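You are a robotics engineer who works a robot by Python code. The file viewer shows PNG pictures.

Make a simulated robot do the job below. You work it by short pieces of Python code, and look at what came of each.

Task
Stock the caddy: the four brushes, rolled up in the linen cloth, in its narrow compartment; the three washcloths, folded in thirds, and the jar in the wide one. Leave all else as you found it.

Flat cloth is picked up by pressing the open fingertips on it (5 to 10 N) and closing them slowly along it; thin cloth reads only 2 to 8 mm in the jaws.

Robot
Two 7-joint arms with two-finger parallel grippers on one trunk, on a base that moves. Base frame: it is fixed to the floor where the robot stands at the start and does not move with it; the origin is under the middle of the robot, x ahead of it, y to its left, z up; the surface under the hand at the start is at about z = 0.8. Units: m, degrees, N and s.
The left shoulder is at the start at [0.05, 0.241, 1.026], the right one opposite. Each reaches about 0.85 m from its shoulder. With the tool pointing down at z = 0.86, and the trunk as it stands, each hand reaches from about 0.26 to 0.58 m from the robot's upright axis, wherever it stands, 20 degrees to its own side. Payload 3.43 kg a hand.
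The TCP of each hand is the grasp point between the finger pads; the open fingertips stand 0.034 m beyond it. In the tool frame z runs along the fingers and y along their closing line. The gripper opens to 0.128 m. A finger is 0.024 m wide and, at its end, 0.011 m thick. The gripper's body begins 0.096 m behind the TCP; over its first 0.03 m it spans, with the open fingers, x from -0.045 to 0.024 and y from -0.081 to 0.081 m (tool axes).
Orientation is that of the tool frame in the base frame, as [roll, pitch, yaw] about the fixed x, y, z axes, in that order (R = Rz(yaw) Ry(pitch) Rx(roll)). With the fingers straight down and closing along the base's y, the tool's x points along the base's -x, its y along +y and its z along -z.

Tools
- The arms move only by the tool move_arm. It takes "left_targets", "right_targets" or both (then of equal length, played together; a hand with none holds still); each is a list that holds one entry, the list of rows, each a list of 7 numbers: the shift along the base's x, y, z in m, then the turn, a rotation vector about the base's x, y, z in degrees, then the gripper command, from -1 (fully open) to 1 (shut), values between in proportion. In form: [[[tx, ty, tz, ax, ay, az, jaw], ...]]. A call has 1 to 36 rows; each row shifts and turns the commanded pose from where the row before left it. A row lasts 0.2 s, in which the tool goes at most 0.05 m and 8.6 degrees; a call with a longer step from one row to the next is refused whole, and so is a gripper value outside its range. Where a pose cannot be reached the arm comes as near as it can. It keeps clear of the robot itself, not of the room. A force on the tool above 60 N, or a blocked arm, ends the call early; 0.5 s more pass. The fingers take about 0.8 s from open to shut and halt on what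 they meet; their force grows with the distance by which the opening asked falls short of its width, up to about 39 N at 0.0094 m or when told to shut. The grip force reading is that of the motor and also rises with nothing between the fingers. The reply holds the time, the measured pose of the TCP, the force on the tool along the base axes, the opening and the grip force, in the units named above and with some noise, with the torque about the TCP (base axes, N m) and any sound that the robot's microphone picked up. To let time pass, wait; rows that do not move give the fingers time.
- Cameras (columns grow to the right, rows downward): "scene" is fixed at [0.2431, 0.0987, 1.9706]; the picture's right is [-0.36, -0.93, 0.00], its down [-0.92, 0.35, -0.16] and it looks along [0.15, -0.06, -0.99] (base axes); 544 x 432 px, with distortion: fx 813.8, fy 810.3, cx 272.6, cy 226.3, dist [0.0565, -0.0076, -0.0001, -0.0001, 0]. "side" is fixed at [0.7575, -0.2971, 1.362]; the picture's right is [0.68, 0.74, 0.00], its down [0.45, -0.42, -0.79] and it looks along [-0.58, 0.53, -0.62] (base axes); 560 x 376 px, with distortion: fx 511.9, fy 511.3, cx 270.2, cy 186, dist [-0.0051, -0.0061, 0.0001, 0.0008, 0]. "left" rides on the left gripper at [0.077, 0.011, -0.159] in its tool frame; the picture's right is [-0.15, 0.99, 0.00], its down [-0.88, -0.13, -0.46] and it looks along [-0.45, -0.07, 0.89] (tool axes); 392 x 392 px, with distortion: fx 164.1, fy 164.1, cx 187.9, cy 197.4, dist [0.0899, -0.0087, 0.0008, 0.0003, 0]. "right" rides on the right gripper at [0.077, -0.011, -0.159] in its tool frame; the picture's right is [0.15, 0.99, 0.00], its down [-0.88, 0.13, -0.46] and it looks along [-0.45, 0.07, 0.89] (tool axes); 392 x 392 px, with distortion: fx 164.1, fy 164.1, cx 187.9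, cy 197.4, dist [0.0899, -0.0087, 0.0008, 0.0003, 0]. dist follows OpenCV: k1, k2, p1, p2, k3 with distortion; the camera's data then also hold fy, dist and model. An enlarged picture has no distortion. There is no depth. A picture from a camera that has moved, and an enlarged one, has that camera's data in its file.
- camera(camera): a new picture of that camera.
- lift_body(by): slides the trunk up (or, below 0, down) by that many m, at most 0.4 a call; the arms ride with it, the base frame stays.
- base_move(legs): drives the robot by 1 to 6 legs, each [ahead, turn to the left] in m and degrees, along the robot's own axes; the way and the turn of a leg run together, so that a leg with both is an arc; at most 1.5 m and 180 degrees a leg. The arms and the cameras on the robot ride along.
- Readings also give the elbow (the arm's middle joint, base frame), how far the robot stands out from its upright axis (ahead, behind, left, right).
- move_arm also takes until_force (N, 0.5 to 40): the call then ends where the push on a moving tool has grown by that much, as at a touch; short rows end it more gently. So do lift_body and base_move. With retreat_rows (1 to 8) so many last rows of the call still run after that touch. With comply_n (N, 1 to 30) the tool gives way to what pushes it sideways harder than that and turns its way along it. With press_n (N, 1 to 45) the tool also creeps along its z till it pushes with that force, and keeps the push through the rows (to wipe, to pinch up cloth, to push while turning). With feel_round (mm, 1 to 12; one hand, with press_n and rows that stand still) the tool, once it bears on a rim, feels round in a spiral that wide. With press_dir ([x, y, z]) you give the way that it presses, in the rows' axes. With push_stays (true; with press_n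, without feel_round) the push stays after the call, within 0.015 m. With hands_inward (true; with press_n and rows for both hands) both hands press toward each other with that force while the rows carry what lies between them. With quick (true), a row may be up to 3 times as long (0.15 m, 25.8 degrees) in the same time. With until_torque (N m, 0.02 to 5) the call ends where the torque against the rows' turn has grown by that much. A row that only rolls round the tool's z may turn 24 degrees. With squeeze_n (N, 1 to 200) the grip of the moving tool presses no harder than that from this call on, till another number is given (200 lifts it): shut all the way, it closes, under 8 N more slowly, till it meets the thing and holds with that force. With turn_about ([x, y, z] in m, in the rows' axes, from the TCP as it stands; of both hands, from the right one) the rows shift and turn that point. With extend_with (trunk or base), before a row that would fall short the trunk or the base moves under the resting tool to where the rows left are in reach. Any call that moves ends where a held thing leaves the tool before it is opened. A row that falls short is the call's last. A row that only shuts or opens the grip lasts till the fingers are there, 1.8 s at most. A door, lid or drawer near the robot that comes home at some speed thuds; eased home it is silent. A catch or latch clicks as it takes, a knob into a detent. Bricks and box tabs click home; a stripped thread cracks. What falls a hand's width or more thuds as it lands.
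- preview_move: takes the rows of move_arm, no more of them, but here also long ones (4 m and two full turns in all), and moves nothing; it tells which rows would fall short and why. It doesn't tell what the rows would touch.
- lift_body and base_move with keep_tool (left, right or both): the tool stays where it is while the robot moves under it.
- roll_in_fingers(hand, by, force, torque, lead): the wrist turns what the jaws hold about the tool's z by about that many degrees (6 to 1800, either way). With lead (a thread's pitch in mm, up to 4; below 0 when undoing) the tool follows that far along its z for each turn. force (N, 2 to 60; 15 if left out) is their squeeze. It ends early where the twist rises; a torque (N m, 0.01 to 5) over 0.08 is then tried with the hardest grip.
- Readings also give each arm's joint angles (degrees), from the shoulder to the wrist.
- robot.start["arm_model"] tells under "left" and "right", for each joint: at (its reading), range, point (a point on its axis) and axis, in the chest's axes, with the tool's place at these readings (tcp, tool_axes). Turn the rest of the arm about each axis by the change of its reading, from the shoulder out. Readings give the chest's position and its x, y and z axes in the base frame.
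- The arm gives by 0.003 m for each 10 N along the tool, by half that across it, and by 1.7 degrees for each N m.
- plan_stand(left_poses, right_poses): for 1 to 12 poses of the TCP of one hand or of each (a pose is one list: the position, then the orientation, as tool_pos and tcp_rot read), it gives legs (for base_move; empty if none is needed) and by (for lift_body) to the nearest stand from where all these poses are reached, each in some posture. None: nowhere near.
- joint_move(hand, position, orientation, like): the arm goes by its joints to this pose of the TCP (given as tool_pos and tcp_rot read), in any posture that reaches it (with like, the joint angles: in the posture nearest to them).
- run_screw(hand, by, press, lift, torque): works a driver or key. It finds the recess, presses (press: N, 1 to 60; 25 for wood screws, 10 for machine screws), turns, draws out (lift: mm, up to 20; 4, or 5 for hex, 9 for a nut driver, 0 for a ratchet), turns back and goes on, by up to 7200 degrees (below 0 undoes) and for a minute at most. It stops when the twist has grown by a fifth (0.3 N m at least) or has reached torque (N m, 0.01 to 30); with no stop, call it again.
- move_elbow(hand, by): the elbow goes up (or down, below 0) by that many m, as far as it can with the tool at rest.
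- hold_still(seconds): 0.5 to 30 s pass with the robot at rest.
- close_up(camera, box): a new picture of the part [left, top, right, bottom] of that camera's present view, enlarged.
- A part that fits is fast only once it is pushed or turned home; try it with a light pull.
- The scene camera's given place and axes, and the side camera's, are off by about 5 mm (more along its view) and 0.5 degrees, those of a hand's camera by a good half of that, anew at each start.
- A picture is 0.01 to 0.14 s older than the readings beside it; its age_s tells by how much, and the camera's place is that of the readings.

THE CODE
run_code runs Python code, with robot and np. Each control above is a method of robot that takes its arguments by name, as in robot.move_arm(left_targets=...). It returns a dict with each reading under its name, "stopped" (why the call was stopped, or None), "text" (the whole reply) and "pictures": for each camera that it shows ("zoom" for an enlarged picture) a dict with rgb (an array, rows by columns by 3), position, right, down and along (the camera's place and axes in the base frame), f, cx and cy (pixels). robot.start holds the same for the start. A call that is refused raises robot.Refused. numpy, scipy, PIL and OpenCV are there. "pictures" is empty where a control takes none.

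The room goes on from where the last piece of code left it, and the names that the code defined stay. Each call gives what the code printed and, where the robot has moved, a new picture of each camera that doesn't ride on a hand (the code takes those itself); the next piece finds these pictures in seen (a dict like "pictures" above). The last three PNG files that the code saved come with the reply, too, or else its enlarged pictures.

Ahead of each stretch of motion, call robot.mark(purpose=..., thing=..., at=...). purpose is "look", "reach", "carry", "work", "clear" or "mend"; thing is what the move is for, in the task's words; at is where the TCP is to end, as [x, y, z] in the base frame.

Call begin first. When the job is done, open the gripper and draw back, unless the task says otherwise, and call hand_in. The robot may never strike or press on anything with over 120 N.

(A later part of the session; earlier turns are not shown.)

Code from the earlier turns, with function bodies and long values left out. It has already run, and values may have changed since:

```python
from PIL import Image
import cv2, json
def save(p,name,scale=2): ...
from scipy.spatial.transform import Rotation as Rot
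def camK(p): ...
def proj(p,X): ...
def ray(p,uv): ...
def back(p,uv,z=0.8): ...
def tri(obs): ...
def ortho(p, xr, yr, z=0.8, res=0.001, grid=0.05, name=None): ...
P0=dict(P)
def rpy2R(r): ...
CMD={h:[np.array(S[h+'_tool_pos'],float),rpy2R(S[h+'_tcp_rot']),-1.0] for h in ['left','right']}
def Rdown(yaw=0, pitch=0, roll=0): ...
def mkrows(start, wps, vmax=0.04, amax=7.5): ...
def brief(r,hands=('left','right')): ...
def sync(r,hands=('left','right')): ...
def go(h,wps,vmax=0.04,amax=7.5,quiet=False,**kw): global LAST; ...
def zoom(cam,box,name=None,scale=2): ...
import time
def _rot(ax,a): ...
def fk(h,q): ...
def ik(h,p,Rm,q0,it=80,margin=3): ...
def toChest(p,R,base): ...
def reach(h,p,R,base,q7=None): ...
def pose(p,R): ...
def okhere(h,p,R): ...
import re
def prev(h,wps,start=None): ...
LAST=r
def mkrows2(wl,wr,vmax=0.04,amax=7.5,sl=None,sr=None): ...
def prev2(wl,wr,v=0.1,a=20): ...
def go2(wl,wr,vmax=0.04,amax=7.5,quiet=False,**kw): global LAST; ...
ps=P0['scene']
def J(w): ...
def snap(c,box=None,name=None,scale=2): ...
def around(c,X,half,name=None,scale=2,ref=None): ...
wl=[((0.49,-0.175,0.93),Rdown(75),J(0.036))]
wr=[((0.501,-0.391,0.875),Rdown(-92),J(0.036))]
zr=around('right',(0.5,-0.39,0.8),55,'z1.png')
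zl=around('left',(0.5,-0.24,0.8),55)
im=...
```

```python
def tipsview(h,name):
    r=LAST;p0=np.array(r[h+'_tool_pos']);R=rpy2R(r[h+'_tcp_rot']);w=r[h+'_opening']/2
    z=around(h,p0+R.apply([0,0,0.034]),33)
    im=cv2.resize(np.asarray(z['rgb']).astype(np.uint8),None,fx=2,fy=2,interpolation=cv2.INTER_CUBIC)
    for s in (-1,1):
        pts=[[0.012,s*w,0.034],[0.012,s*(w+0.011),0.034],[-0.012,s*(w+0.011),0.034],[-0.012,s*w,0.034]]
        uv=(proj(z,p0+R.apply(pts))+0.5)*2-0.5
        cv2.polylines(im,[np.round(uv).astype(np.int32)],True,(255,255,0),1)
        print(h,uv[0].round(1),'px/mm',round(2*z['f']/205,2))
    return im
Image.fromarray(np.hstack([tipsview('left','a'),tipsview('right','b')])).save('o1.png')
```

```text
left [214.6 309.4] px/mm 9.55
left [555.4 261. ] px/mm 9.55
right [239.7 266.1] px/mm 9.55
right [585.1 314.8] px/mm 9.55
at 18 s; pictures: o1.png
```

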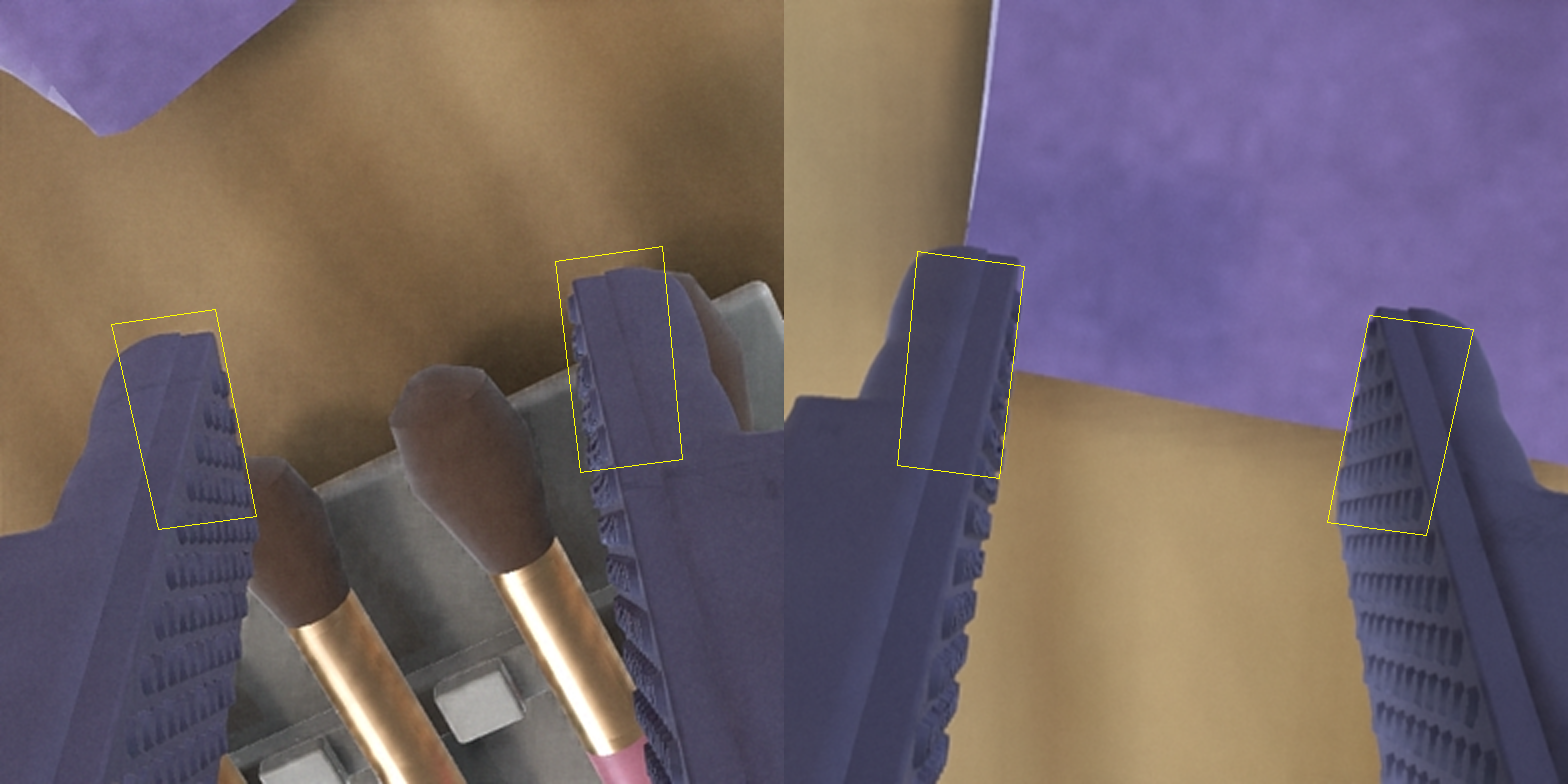

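```python
def extra(r):
    e=[l for l in r['text'].split('\n') if not re.match(r'(clock|left_|right_|trunk travel|robot x|stands out|chest |stops so far|(left|right) joints allow)',l)]
    if e: print(e)
def pinch(hands,w0,force=7,nwait=4,nclose=8,shift=None,**kw):
    global LAST
    T={}
    for h in hands:
        s=np.zeros(3) if not shift else np.array(shift[h])/nclose
        rows=[[0,0,0,0,0,0,J(w0)] for _ in range(nwait)]
        rows+=[[*map(float,s),0,0,0,J(w0*(1-(i+1)/nclose))] for i in range(nclose)]
        rows+=[[0,0,0,0,0,0,1.0]]
        T[h+'_targets']=[rows]
    r=robot.move_arm(**T,press_n=force,**kw)
    for h in hands: CMD[h][2]=1.0
    sync(r,hands);LAST=r;brief(r,hands);extra(r)
    return r
r=go('right',[((0.501,-0.389,0.841),None,None)],vmax=0.02)
r=pinch(['right'],0.036)
zr=around('right',(0.5,-0.39,0.8),55,'z1.png')
zl=around('left',(0.5,-0.39,0.81),55,'z2.png')
```

```text
t=19.0 stopped=None
 right pos [0.5017, -0.3892, 0.8402] rot [180.0, 0.1, 88.1] F [-0.3, 0.9, 0.4] open 0.0360 grip 0.0 q [111, 48, -125, 123, -88, 67, -24]
t=27.8 stopped=None
 right pos [0.5023, -0.3882, 0.8377] rot [179.8, -0.4, 87.8] F [-2.0, 1.4, 7.1] open 0.0056 grip 6.3 q [110, 48, -125, 123, -89, 66, -24]
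at 28 s; pictures: scene, side, z1.png, z2.png
```

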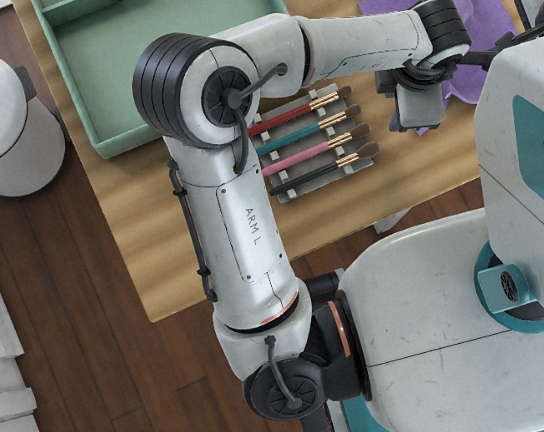

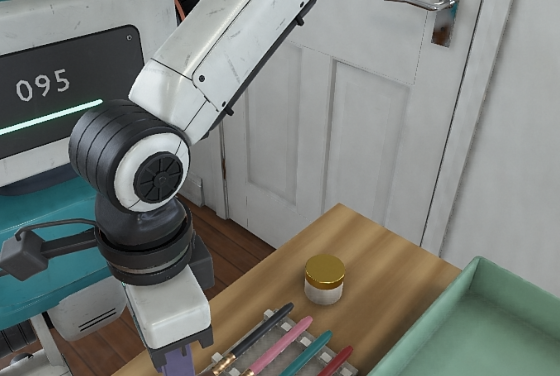

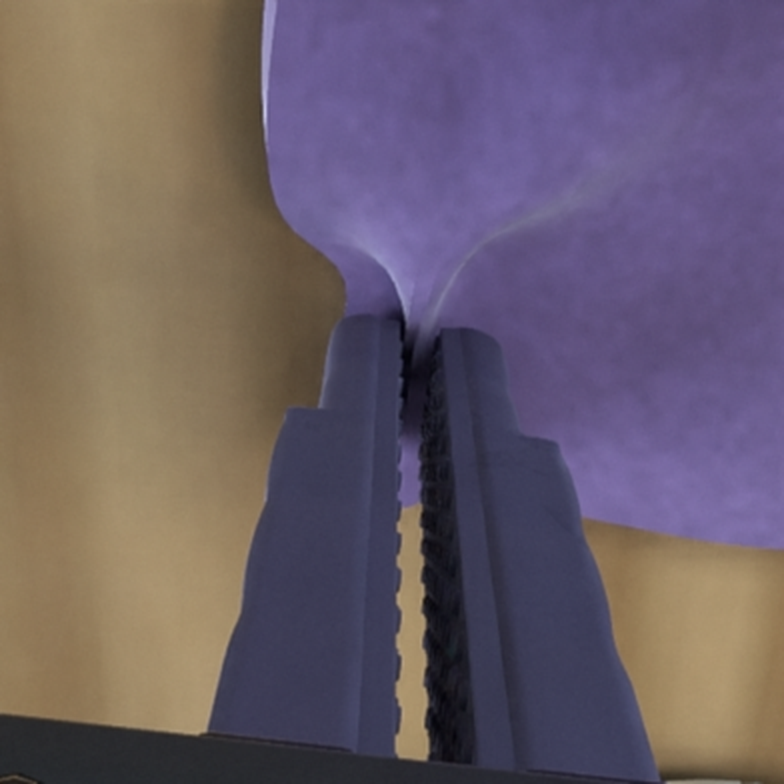

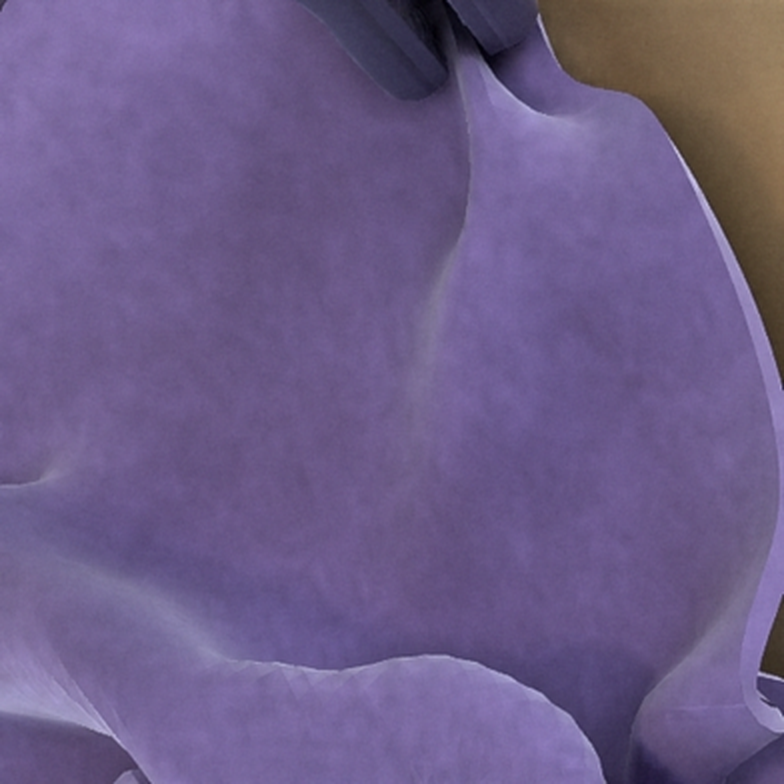

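```python
robot.mark(purpose='reach',thing='the purple washcloth, its second corner',at=[0.485,-0.224,0.838])
r=go2([((0.487,-0.18,0.92),Rdown(80),None,2),((0.485,-0.224,0.885),Rdown(104),None,4)],[((0.502,-0.40,0.855),None,1,2),((0.502,-0.437,0.862),Rdown(-90),1,4)])
zl=around('left',(0.5,-0.24,0.8),55,'z2.png')
ortho(zl,(0.43,0.58),(-0.32,-0.17),z=0.803,res=0.0003,grid=0.02,name='o1.png')
zr=around('right',(0.52,-0.40,0.81),80,'z1.png')
```

```text
t=29.5 stopped=None
 left pos [0.4841, -0.2239, 0.8839] rot [179.6, -0.1, -75.8] F [0.3, 0.0, -0.5] open 0.0356 grip 0.0 q [129, -8, -126, 104, -50, 48, 12]
 right pos [0.5016, -0.4371, 0.8588] rot [-179.7, 0.3, 90.0] F [-0.8, 2.0, -0.4] open 0.0034 grip 39.0 q [114, 58, -125, 122, -86, 72, -35]
['stops so far: 1']
at 29 s; pictures: scene, side, z2.png, o1.png, z1.png
```

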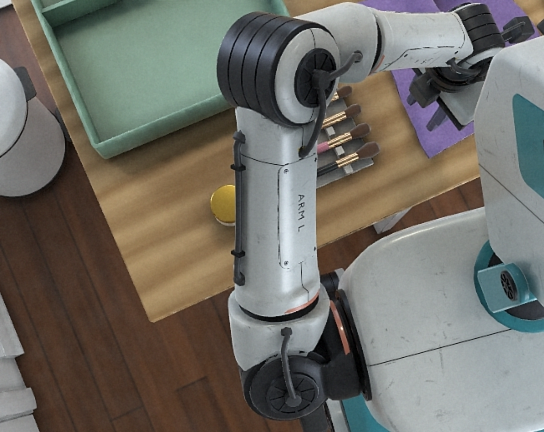

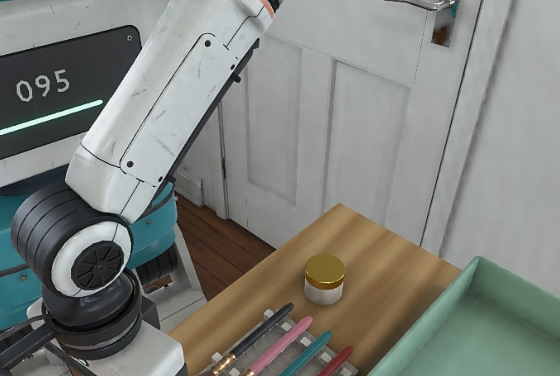

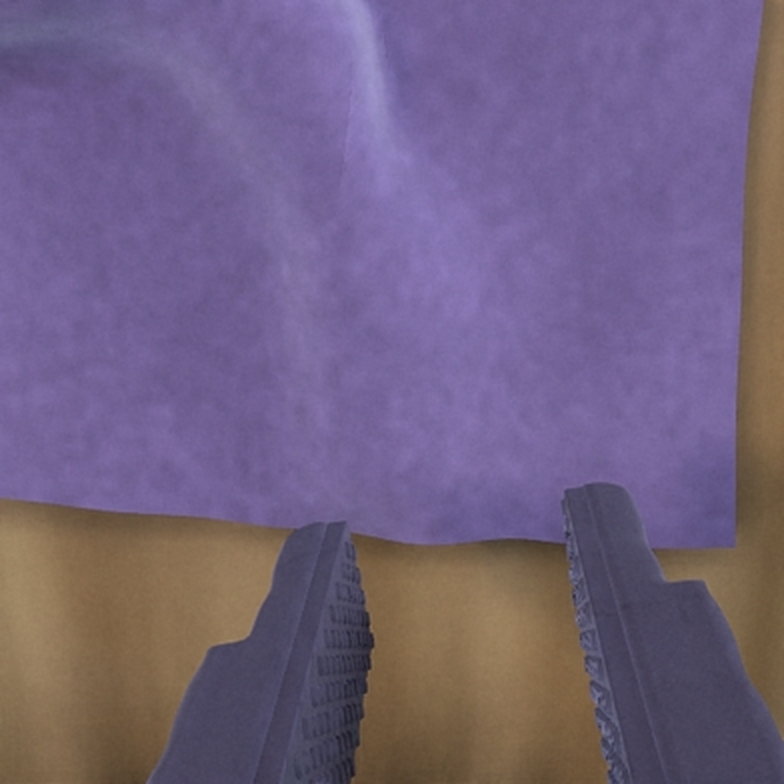

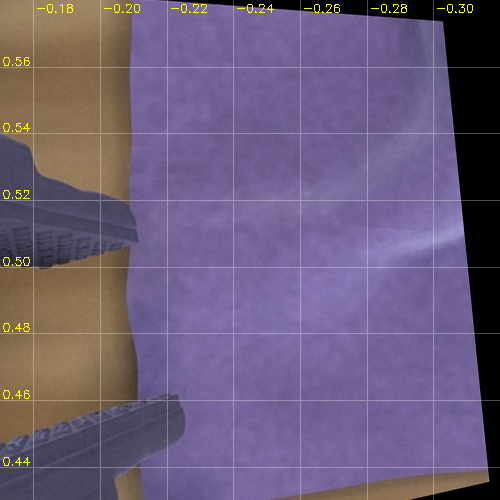

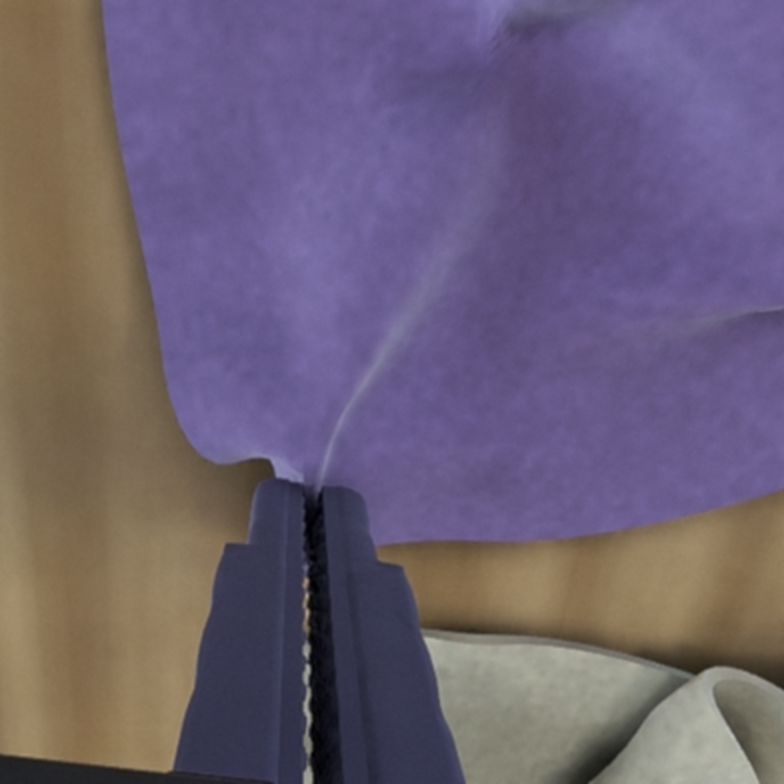

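```python
def topview(xr,yr,z=0.803,res=0.0006,name='o1.png',cams=('left','right'),grid=0.05):
    ims=[]
    for c in cams:
        p=robot.camera(camera=c)['pictures'][c]
        H,W=p['rgb'].shape[:2]
        base=ortho(p,xr,yr,z,res,grid=0)
        # sharpen by tiles
        xs=np.linspace(*xr,25);ys=np.linspace(*yr,25)
        uv=proj(p,[(x,y,z) for x in xs for y in ys])
        vmaxp=225 if c in('left','right') else H
        uv=uv[(uv[:,0]>0)&(uv[:,0]<W)&(uv[:,1]>0)&(uv[:,1]<vmaxp)]
        if len(uv)>3:
            u0,v0=uv.min(0);u1,v1=uv.max(0);T=130
            for u in np.arange(u0-5,u1,T-30):
                for v in np.arange(v0-5,v1,T-30):
                    l=int(np.clip(u,0,W-T));t=int(np.clip(v,0,H-T))
                    zz=zoom(c,[l,t,l+T,t+T])
                    im=ortho(zz,xr,yr,z,res,grid=0)
                    m=ortho({**zz,'rgb':np.full(zz['rgb'].shape,255,np.uint8)},xr,yr,z,res,grid=0)[...,0]>250
                    m=cv2.erode(m.astype(np.uint8),np.ones((3,3),np.uint8))>0
                    base[m]=im[m]
        ims.append(addgrid(base,xr,yr,res,grid))
    im=np.hstack(ims);Image.fromarray(im).save(name);return ims
def addgrid(im,xr,yr,res,grid):
    if not grid: return im
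    im=np.ascontiguousarray(im);ov=im.copy()
    gx=np.arange(np.ceil(xr[0]/grid-1e-6)*grid,xr[1],grid);gy=np.arange(np.ceil(yr[0]/grid-1e-6)*grid,yr[1],grid)
    for x in gx: r=int(round((xr[1]-x)/res)); cv2.line(ov,(0,r),(im.shape[1],r),(255,255,255),1)
    for y in gy: c=int(round((yr[1]-y)/res)); cv2.line(ov,(c,0),(c,im.shape[0]),(255,255,255),1)
    im=cv2.addWeighted(ov,0.3,im,0.7,0)
    for x in gx: r=int(round((xr[1]-x)/res)); cv2.putText(im,'%.2f'%x,(2,r-2),cv2.FONT_HERSHEY_SIMPLEX,0.4,(255,255,0),1)
    for y in gy: c=int(round((yr[1]-y)/res)); cv2.putText(im,'%.2f'%y,(c+2,12),cv2.FONT_HERSHEY_SIMPLEX,0.4,(255,255,0),1)
    return im
t0=time.time()
topview((0.38,0.80),(-0.50,-0.12));print(time.time()-t0)
print(back(zl,[(735/2,547/2)],0.804))
```

```text
10.645782470703125
[[ 0.42316764 -0.21405024  0.804     ]]
at 29 s; pictures: o1.png
```

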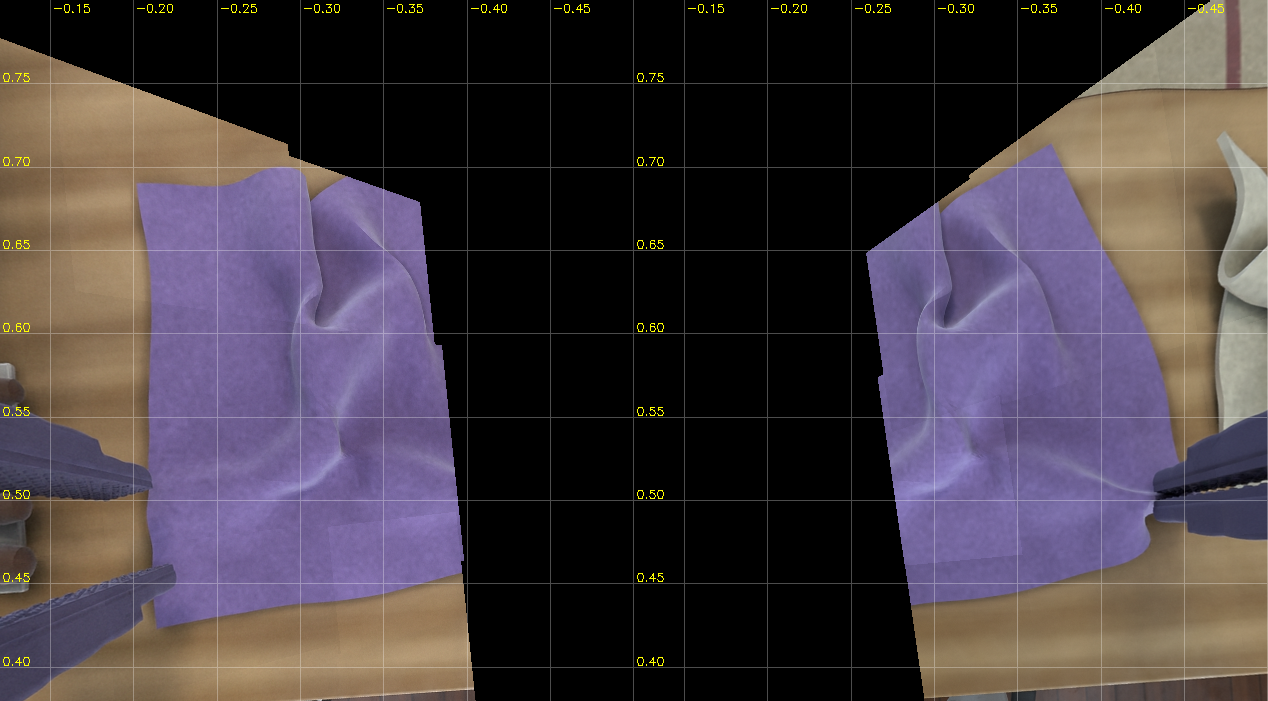

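```python
w=[((0.451,-0.226,0.86),Rdown(95),None),((0.451,-0.226,0.8405),Rdown(95),None)]
print(prev('left',w))
r=go('left',w,vmax=0.025)
r=pinch(['left'],0.036,nwait=3,nclose=3)
zl=around('left',(0.46,-0.24,0.8),55,'z2.png')
```

```text
every row is in reach
t=30.6 stopped=None
 left pos [0.4504, -0.2257, 0.8398] rot [179.7, 0.0, -85.1] F [0.9, -0.6, -0.1] open 0.0356 grip 0.0 q [124, -11, -126, 108, -60, 44, 16]
t=38.1 stopped=None
 left pos [0.451, -0.2267, 0.8376] rot [-179.7, -0.2, -85.1] F [1.4, 0.8, 5.0] open 0.0046 grip 12.3 q [124, -12, -126, 108, -61, 44, 16]
at 38 s; pictures: scene, side, z2.png
```

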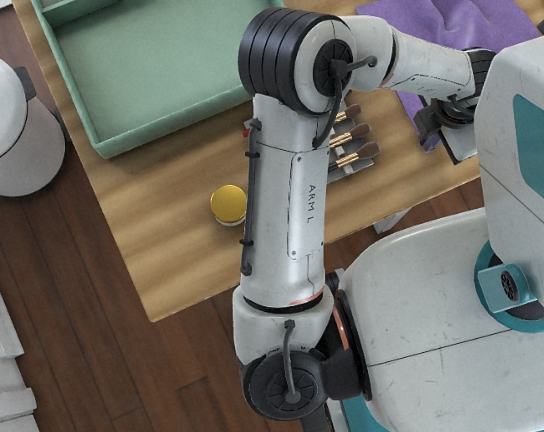

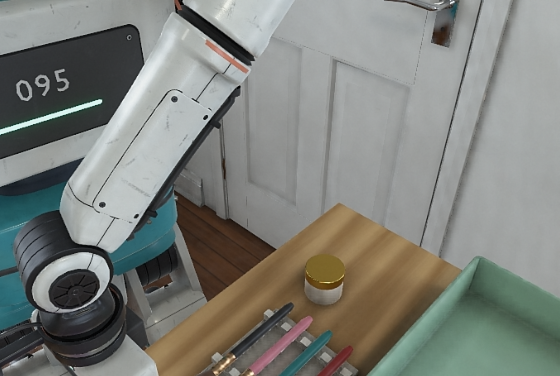

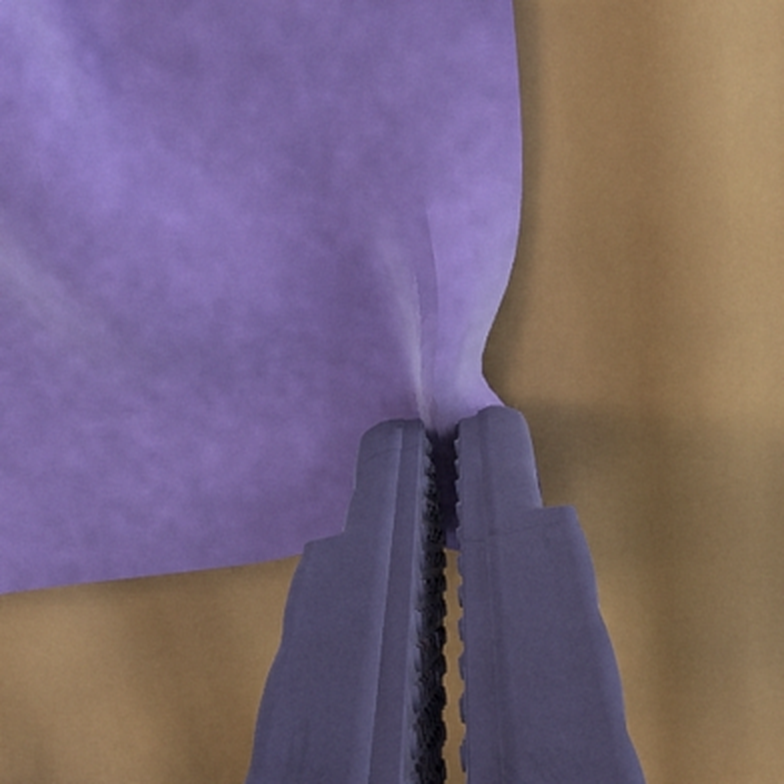

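```python
def tcp(tip,R): return np.array(tip,float)-R.apply([0,0,0.034])
def RL(lean=0,yaw=90): return Rot.from_euler('y',-lean,degrees=True)*Rdown(yaw)   # lean>0: fingertips point to +x
def pair(x,z,yc,sep,lean=0,jaw=None,n=0,yl=90,yr=-90,dx=0):
    Rl=RL(lean,yl);Rr=RL(lean,yr)
    return (tcp((x+dx/2,yc+sep/2,z),Rl),Rl,jaw,n),(tcp((x-dx/2,yc-sep/2,z),Rr),Rr,jaw,n)
def unzip(ps): return [p[0] for p in ps],[p[1] for p in ps]
robot.mark(purpose='work',thing='the purple washcloth, spread out',at=[0.58,-0.315,1.085])
wl,wr=unzip([pair(0.50,0.87,-0.322,0.23,dx=-0.02,n=3),pair(0.55,0.96,-0.317,0.236,n=3),pair(0.58,1.05,-0.315,0.237,n=3)])
print(prev2(wl,wr))
r=go2(wl,wr)
snap('left',name='left.png',scale=2.5);snap('right',name='right.png',scale=2.5)
```

```text
every row is in reach
t=40.4 stopped=None
 left pos [0.5793, -0.1967, 1.0829] rot [179.4, -0.4, -90.1] F [0.0, -6.2, -0.6] open 0.0042 grip 11.0 q [132, 6, -112, 79, -45, 85, -21]
 right pos [0.5789, -0.4317, 1.0814] rot [-179.6, -0.1, 90.1] F [-1.8, 5.7, -0.1] open 0.0034 grip 39.0 q [129, 45, -109, 94, -62, 98, -50]
['stops so far: 1']
at 41 s; pictures: scene, side, left.png, right.png
```

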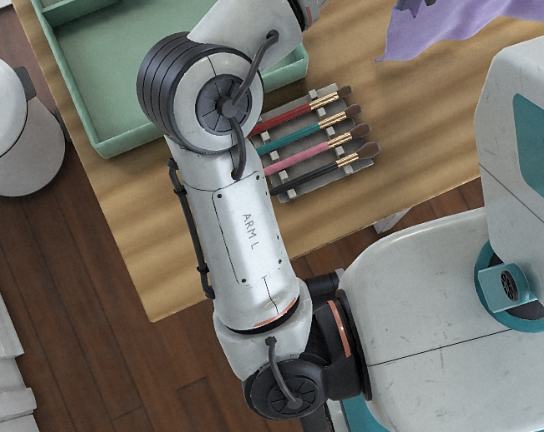

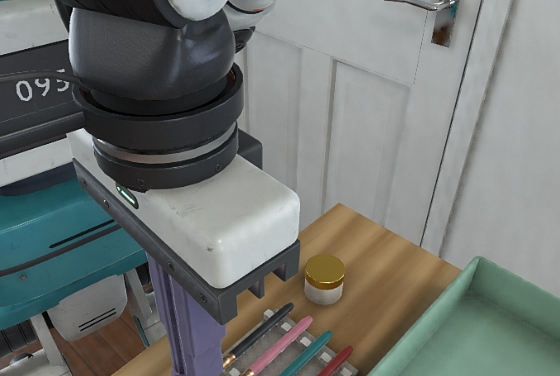

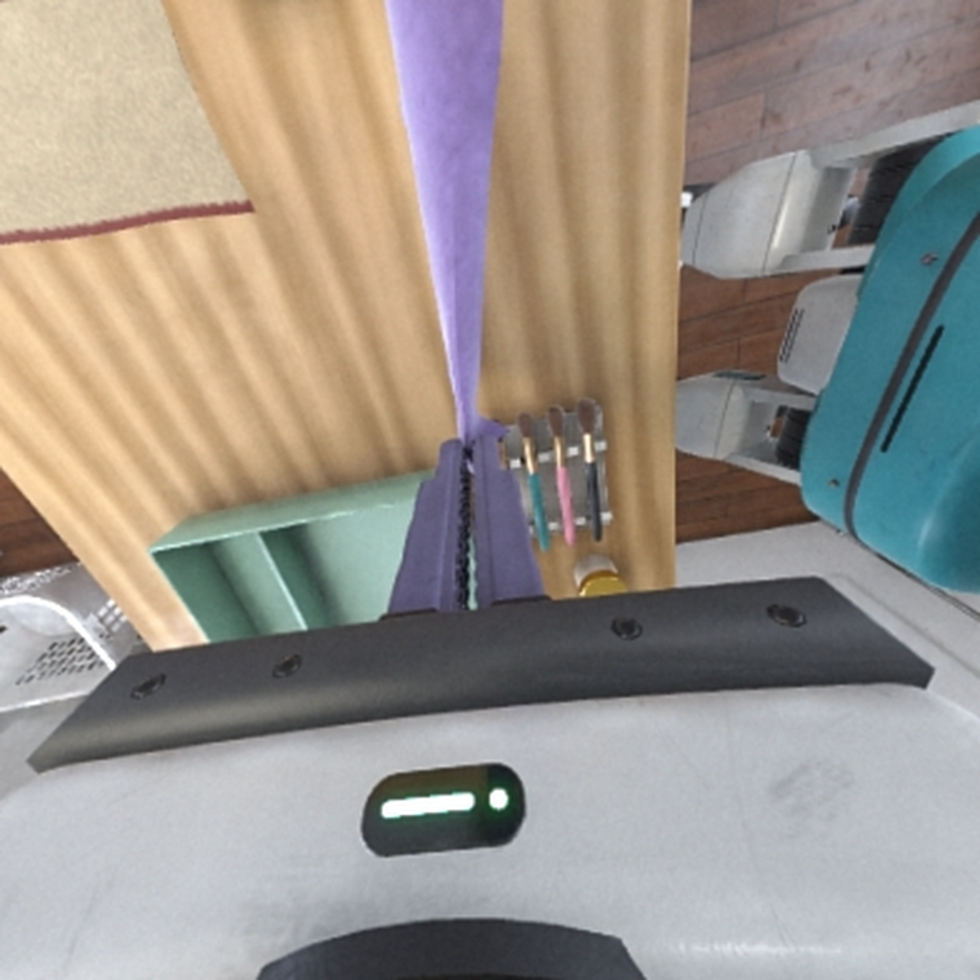

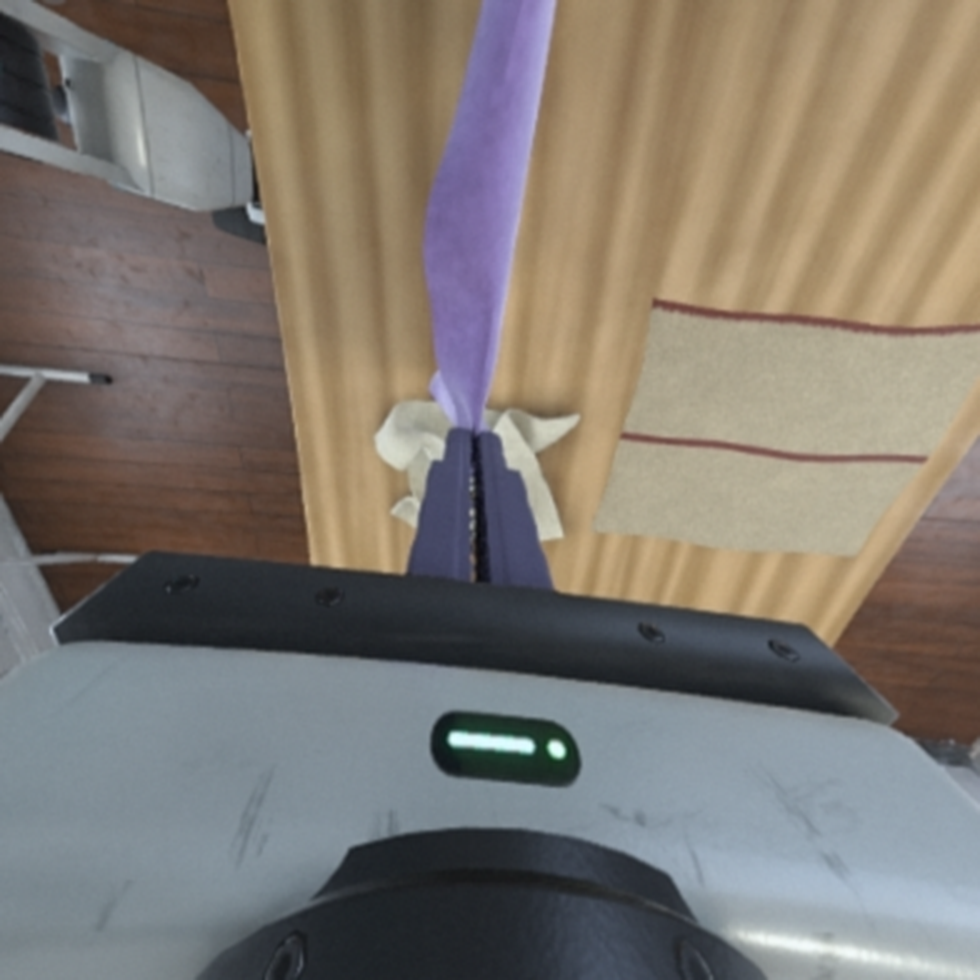

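```python
robot.mark(purpose='work',thing='the purple washcloth, laid out for the first fold',at=[0.655,-0.315,0.89])
sep=0.229;yc=-0.315
wl,wr=unzip([pair(0.48,1.035,yc,sep,n=4),pair(0.475,1.015,yc,sep,n=2),pair(0.51,0.975,yc,sep,n=2),pair(0.58,0.915,yc,sep,n=4),pair(0.63,0.875,yc,sep,n=3),pair(0.655,0.855,yc,sep,n=2)])
t=prev2(wl,wr);print(t)
if 'every row' in t:
    r=go2(wl,wr)
    topview((0.40,0.74),(-0.50,-0.14))
```

```text
every row is in reach
t=45.0 stopped=None
 left pos [0.6544, -0.2, 0.8858] rot [179.5, 0.0, -90.0] F [0.5, -1.9, -0.5] open 0.0042 grip 10.4 q [111, 0, -124, 71, -56, 68, -26]
 right pos [0.6549, -0.4292, 0.8854] rot [-179.7, 0.3, 90.0] F [-0.4, 2.3, -2.0] open 0.0034 grip 39.1 q [107, 37, -117, 84, -74, 76, -54]
['stops so far: 1']
at 45 s; pictures: scene, side, o1.png
```

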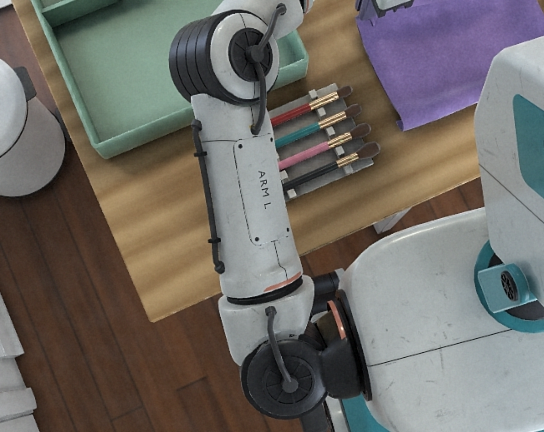

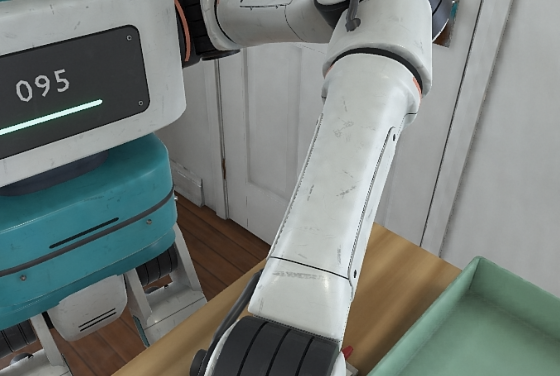

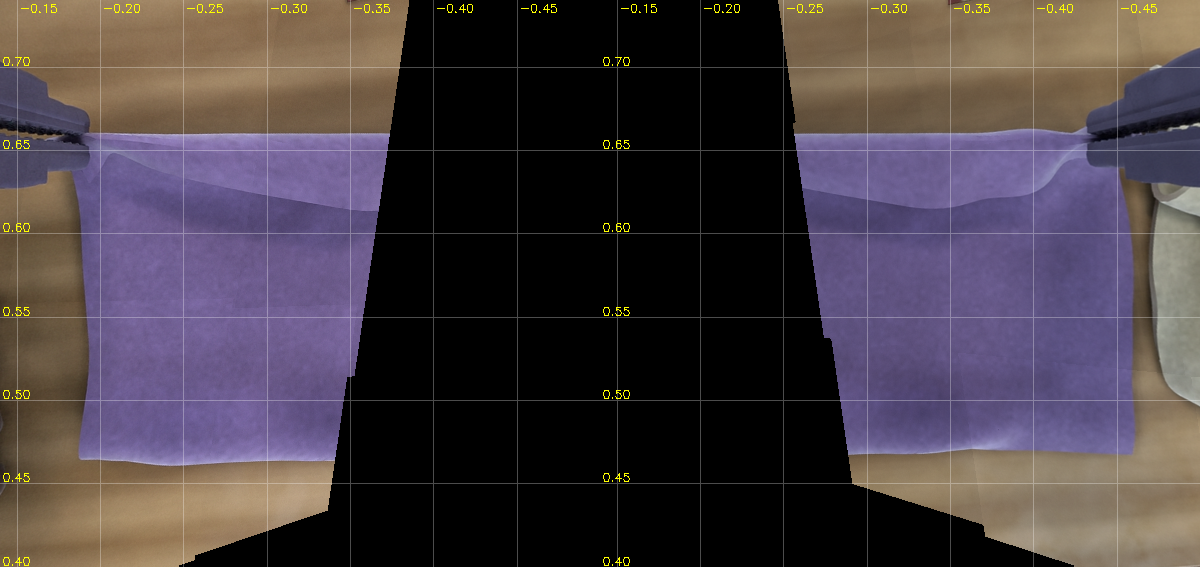

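```python
zs=zoom('scene',[370,70,470,150],'z1.png')
zl=around('left',(0.48,-0.22,0.81),35,'z2.png')
zr=around('right',(0.48,-0.42,0.81),35,'z3.png')
```

```text
at 45 s; pictures: z1.png, z2.png, z3.png
```

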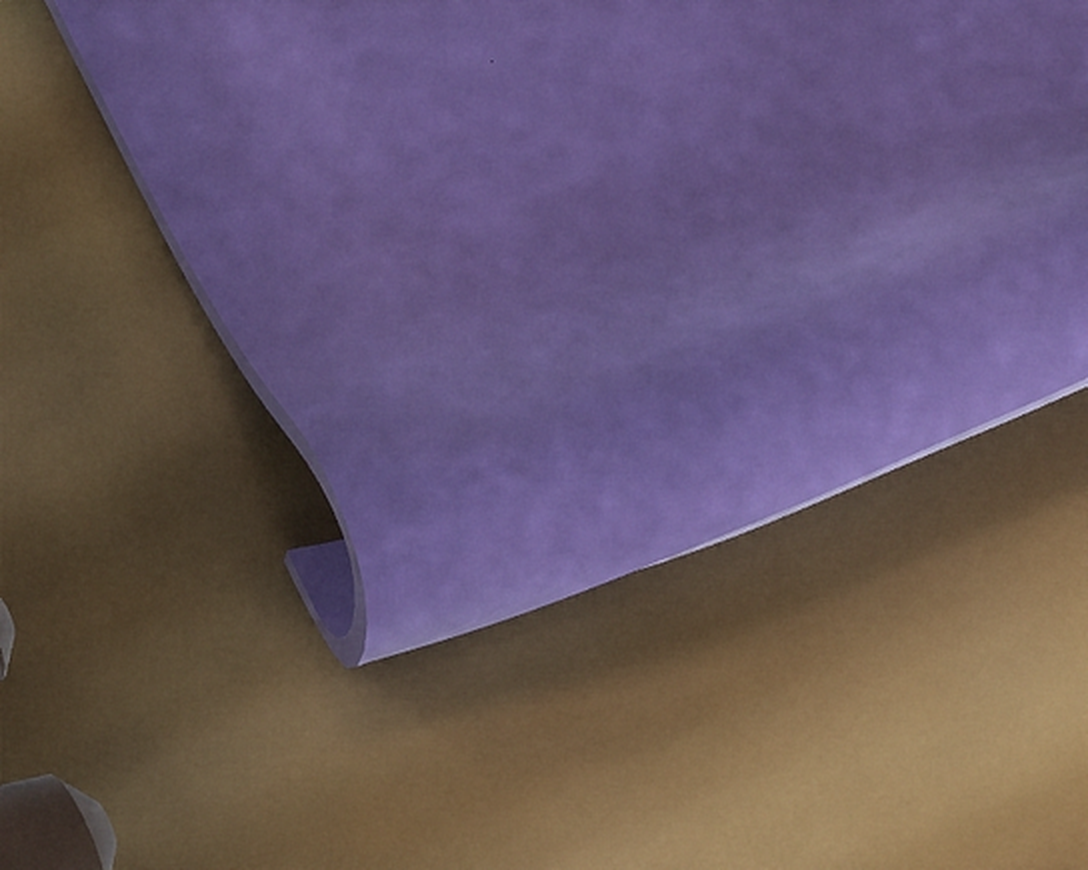

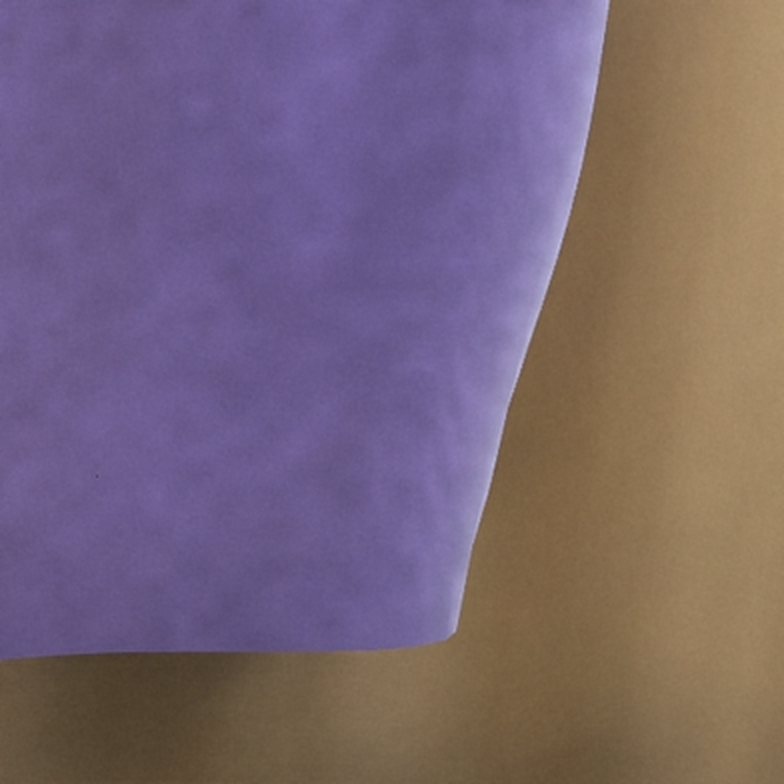

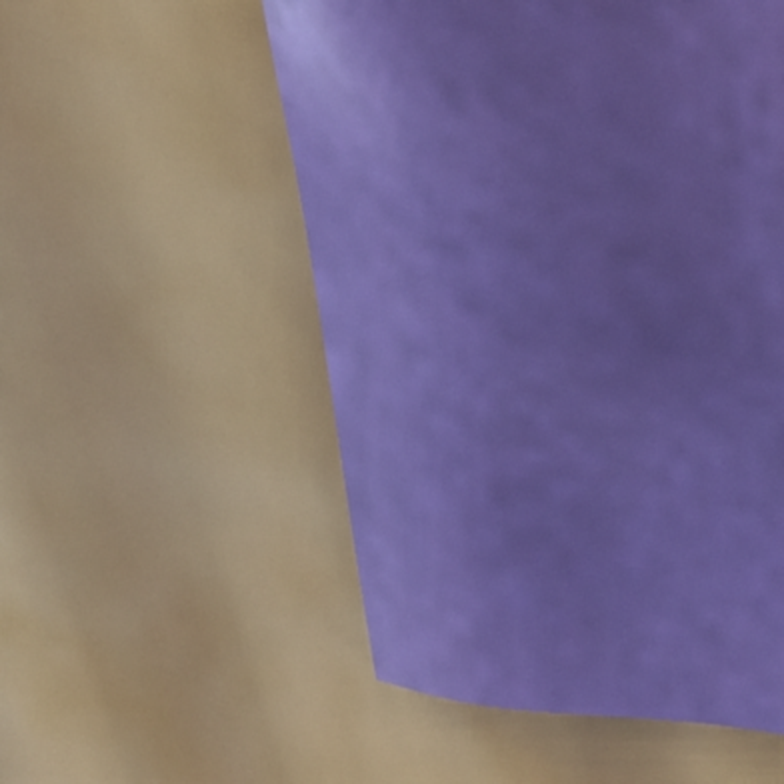

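```python
robot.mark(purpose='work',thing='the purple washcloth, drawn flat',at=[0.70,-0.315,0.895])
wl,wr=unzip([pair(0.70,0.865,yc,sep,n=4)])
t=prev2(wl,wr);print(t)
if 'every row' in t:
    r=go2(wl,wr)
    zs=zoom('scene',[360,50,470,140],'z1.png',1.5)
    topview((0.42,0.76),(-0.50,-0.14))
```

```text
every row is in reach
t=46.5 stopped=None
 left pos [0.6993, -0.1997, 0.8962] rot [179.5, 0.0, -90.1] F [0.3, -2.4, -1.6] open 0.0042 grip 10.7 q [107, -3, -123, 56, -55, 74, -35]
 right pos [0.6988, -0.4291, 0.8957] rot [-179.7, 0.3, 90.0] F [-2.5, 0.8, -0.3] open 0.0034 grip 38.8 q [104, 30, -115, 70, -72, 79, -61]
['stops so far: 1']
at 47 s; pictures: scene, side, z1.png, o1.png
```

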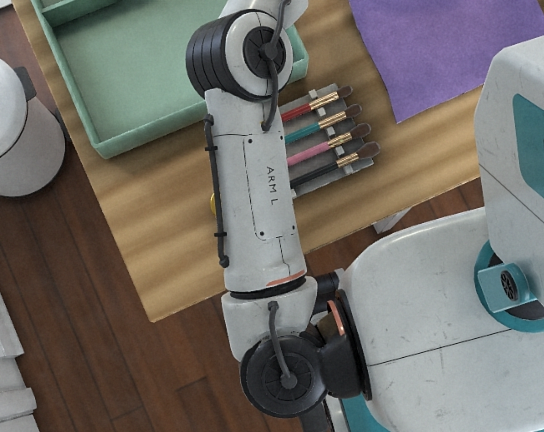

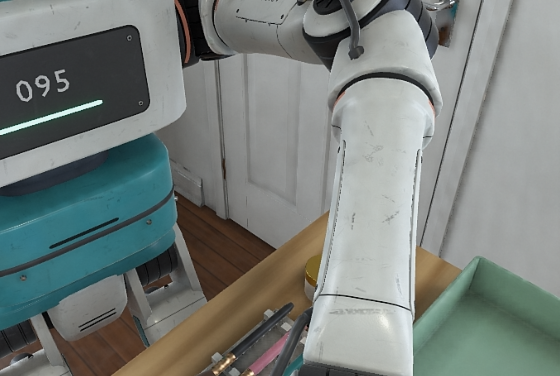

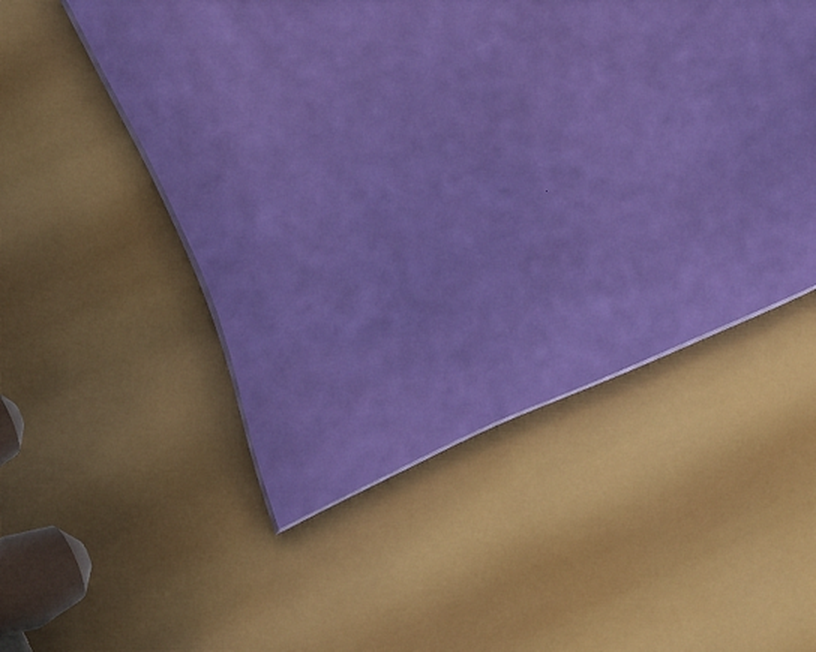

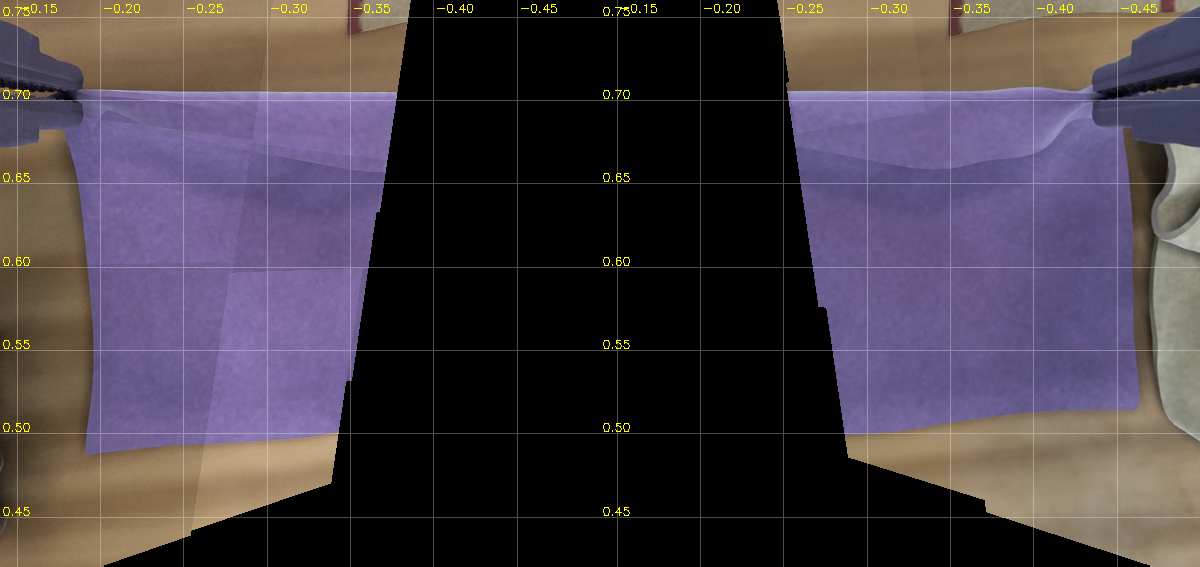

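```python
zr=around('right',(0.56,-0.42,0.81),50,'z3.png')
zr2=around('right',(0.68,-0.42,0.85),50,'z2.png')
zl2=around('left',(0.68,-0.21,0.85),50,'z1.png')
```

```text
at 47 s; pictures: z3.png, z2.png, z1.png
```

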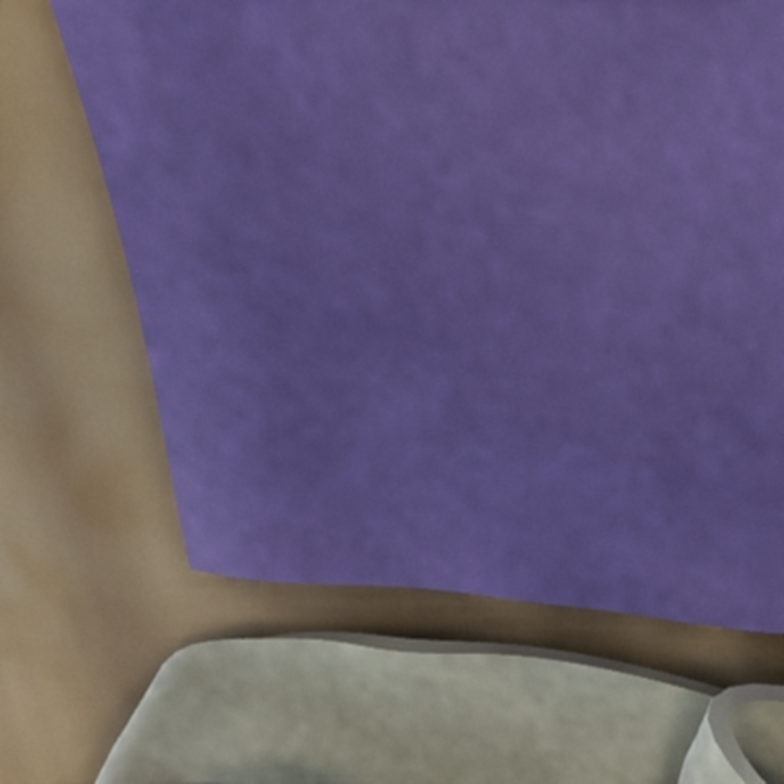

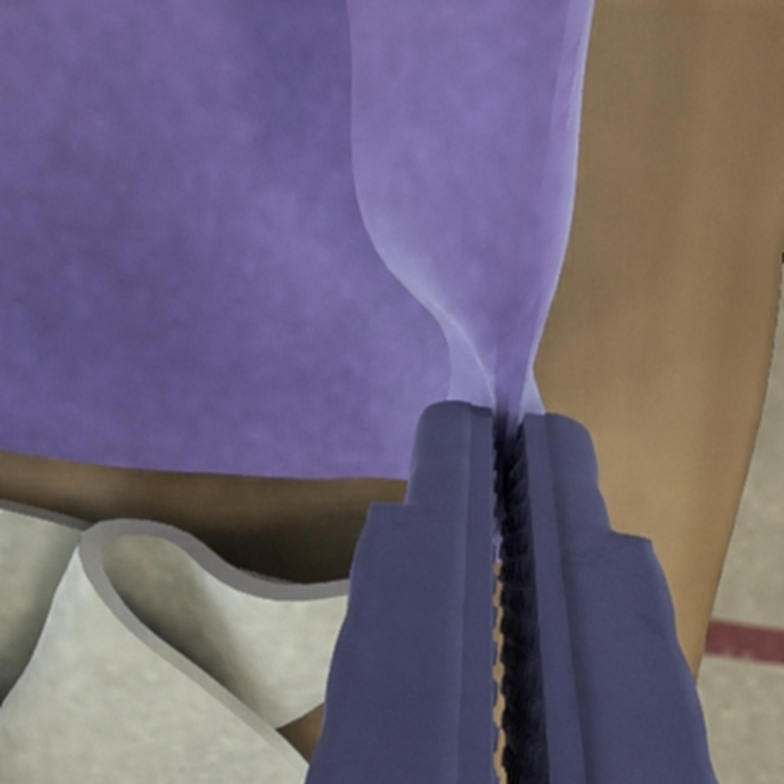

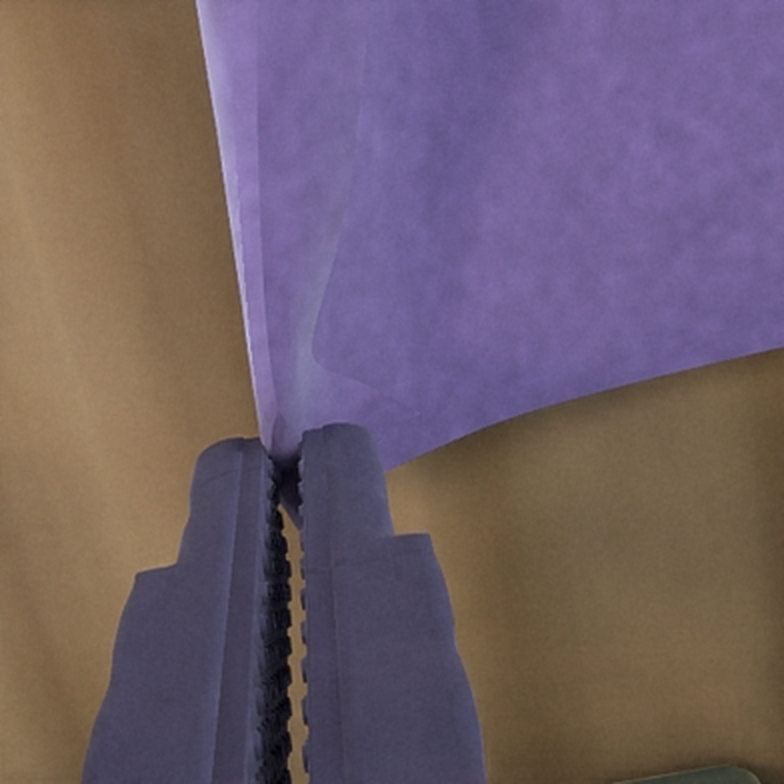

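```python
def two(xl,xr,z,yl,yr,lean=0,jaw=None,n=0,zl=None,yawl=90,yawr=-90):
    Rl=RL(lean,yawl);Rr=RL(lean,yawr)
    return (tcp((xl,yl,z if zl is None else zl),Rl),Rl,jaw,n),(tcp((xr,yr,z),Rr),Rr,jaw,n)
robot.mark(purpose='work',thing='the purple washcloth, first fold',at=[0.65,-0.315,0.857])
yl,yr=-0.203,-0.432
wl,wr=unzip([two(0.72,0.70,0.863,yl,yr,n=2),two(0.71,0.70,0.85,yl,yr,n=2),two(0.675,0.68,0.84,yl,yr,5,n=3),two(0.645,0.657,0.824,yl,yr,10,n=3)])
t=prev2(wl,wr);print(t)
if 'every row' in t:
    r=go2(wl,wr)
    topview((0.42,0.76),(-0.50,-0.14))
    zs=zoom('scene',[335,0,475,130],'z1.png',1.5)
```

```text
every row is in reach
t=49.1 stopped=None
 left pos [0.6383, -0.2024, 0.8553] rot [-170.4, 0.0, -90.0] F [1.4, -1.9, -0.3] open 0.0042 grip 10.1 q [114, -1, -128, 85, -68, 55, -10]
 right pos [0.6501, -0.4321, 0.8545] rot [170.2, 0.2, 90.0] F [-0.4, 2.4, 1.9] open 0.0032 grip 39.0 q [107, 43, -121, 97, -87, 63, -44]
['stops so far: 1']
at 49 s; pictures: scene, side, o1.png, z1.png
```

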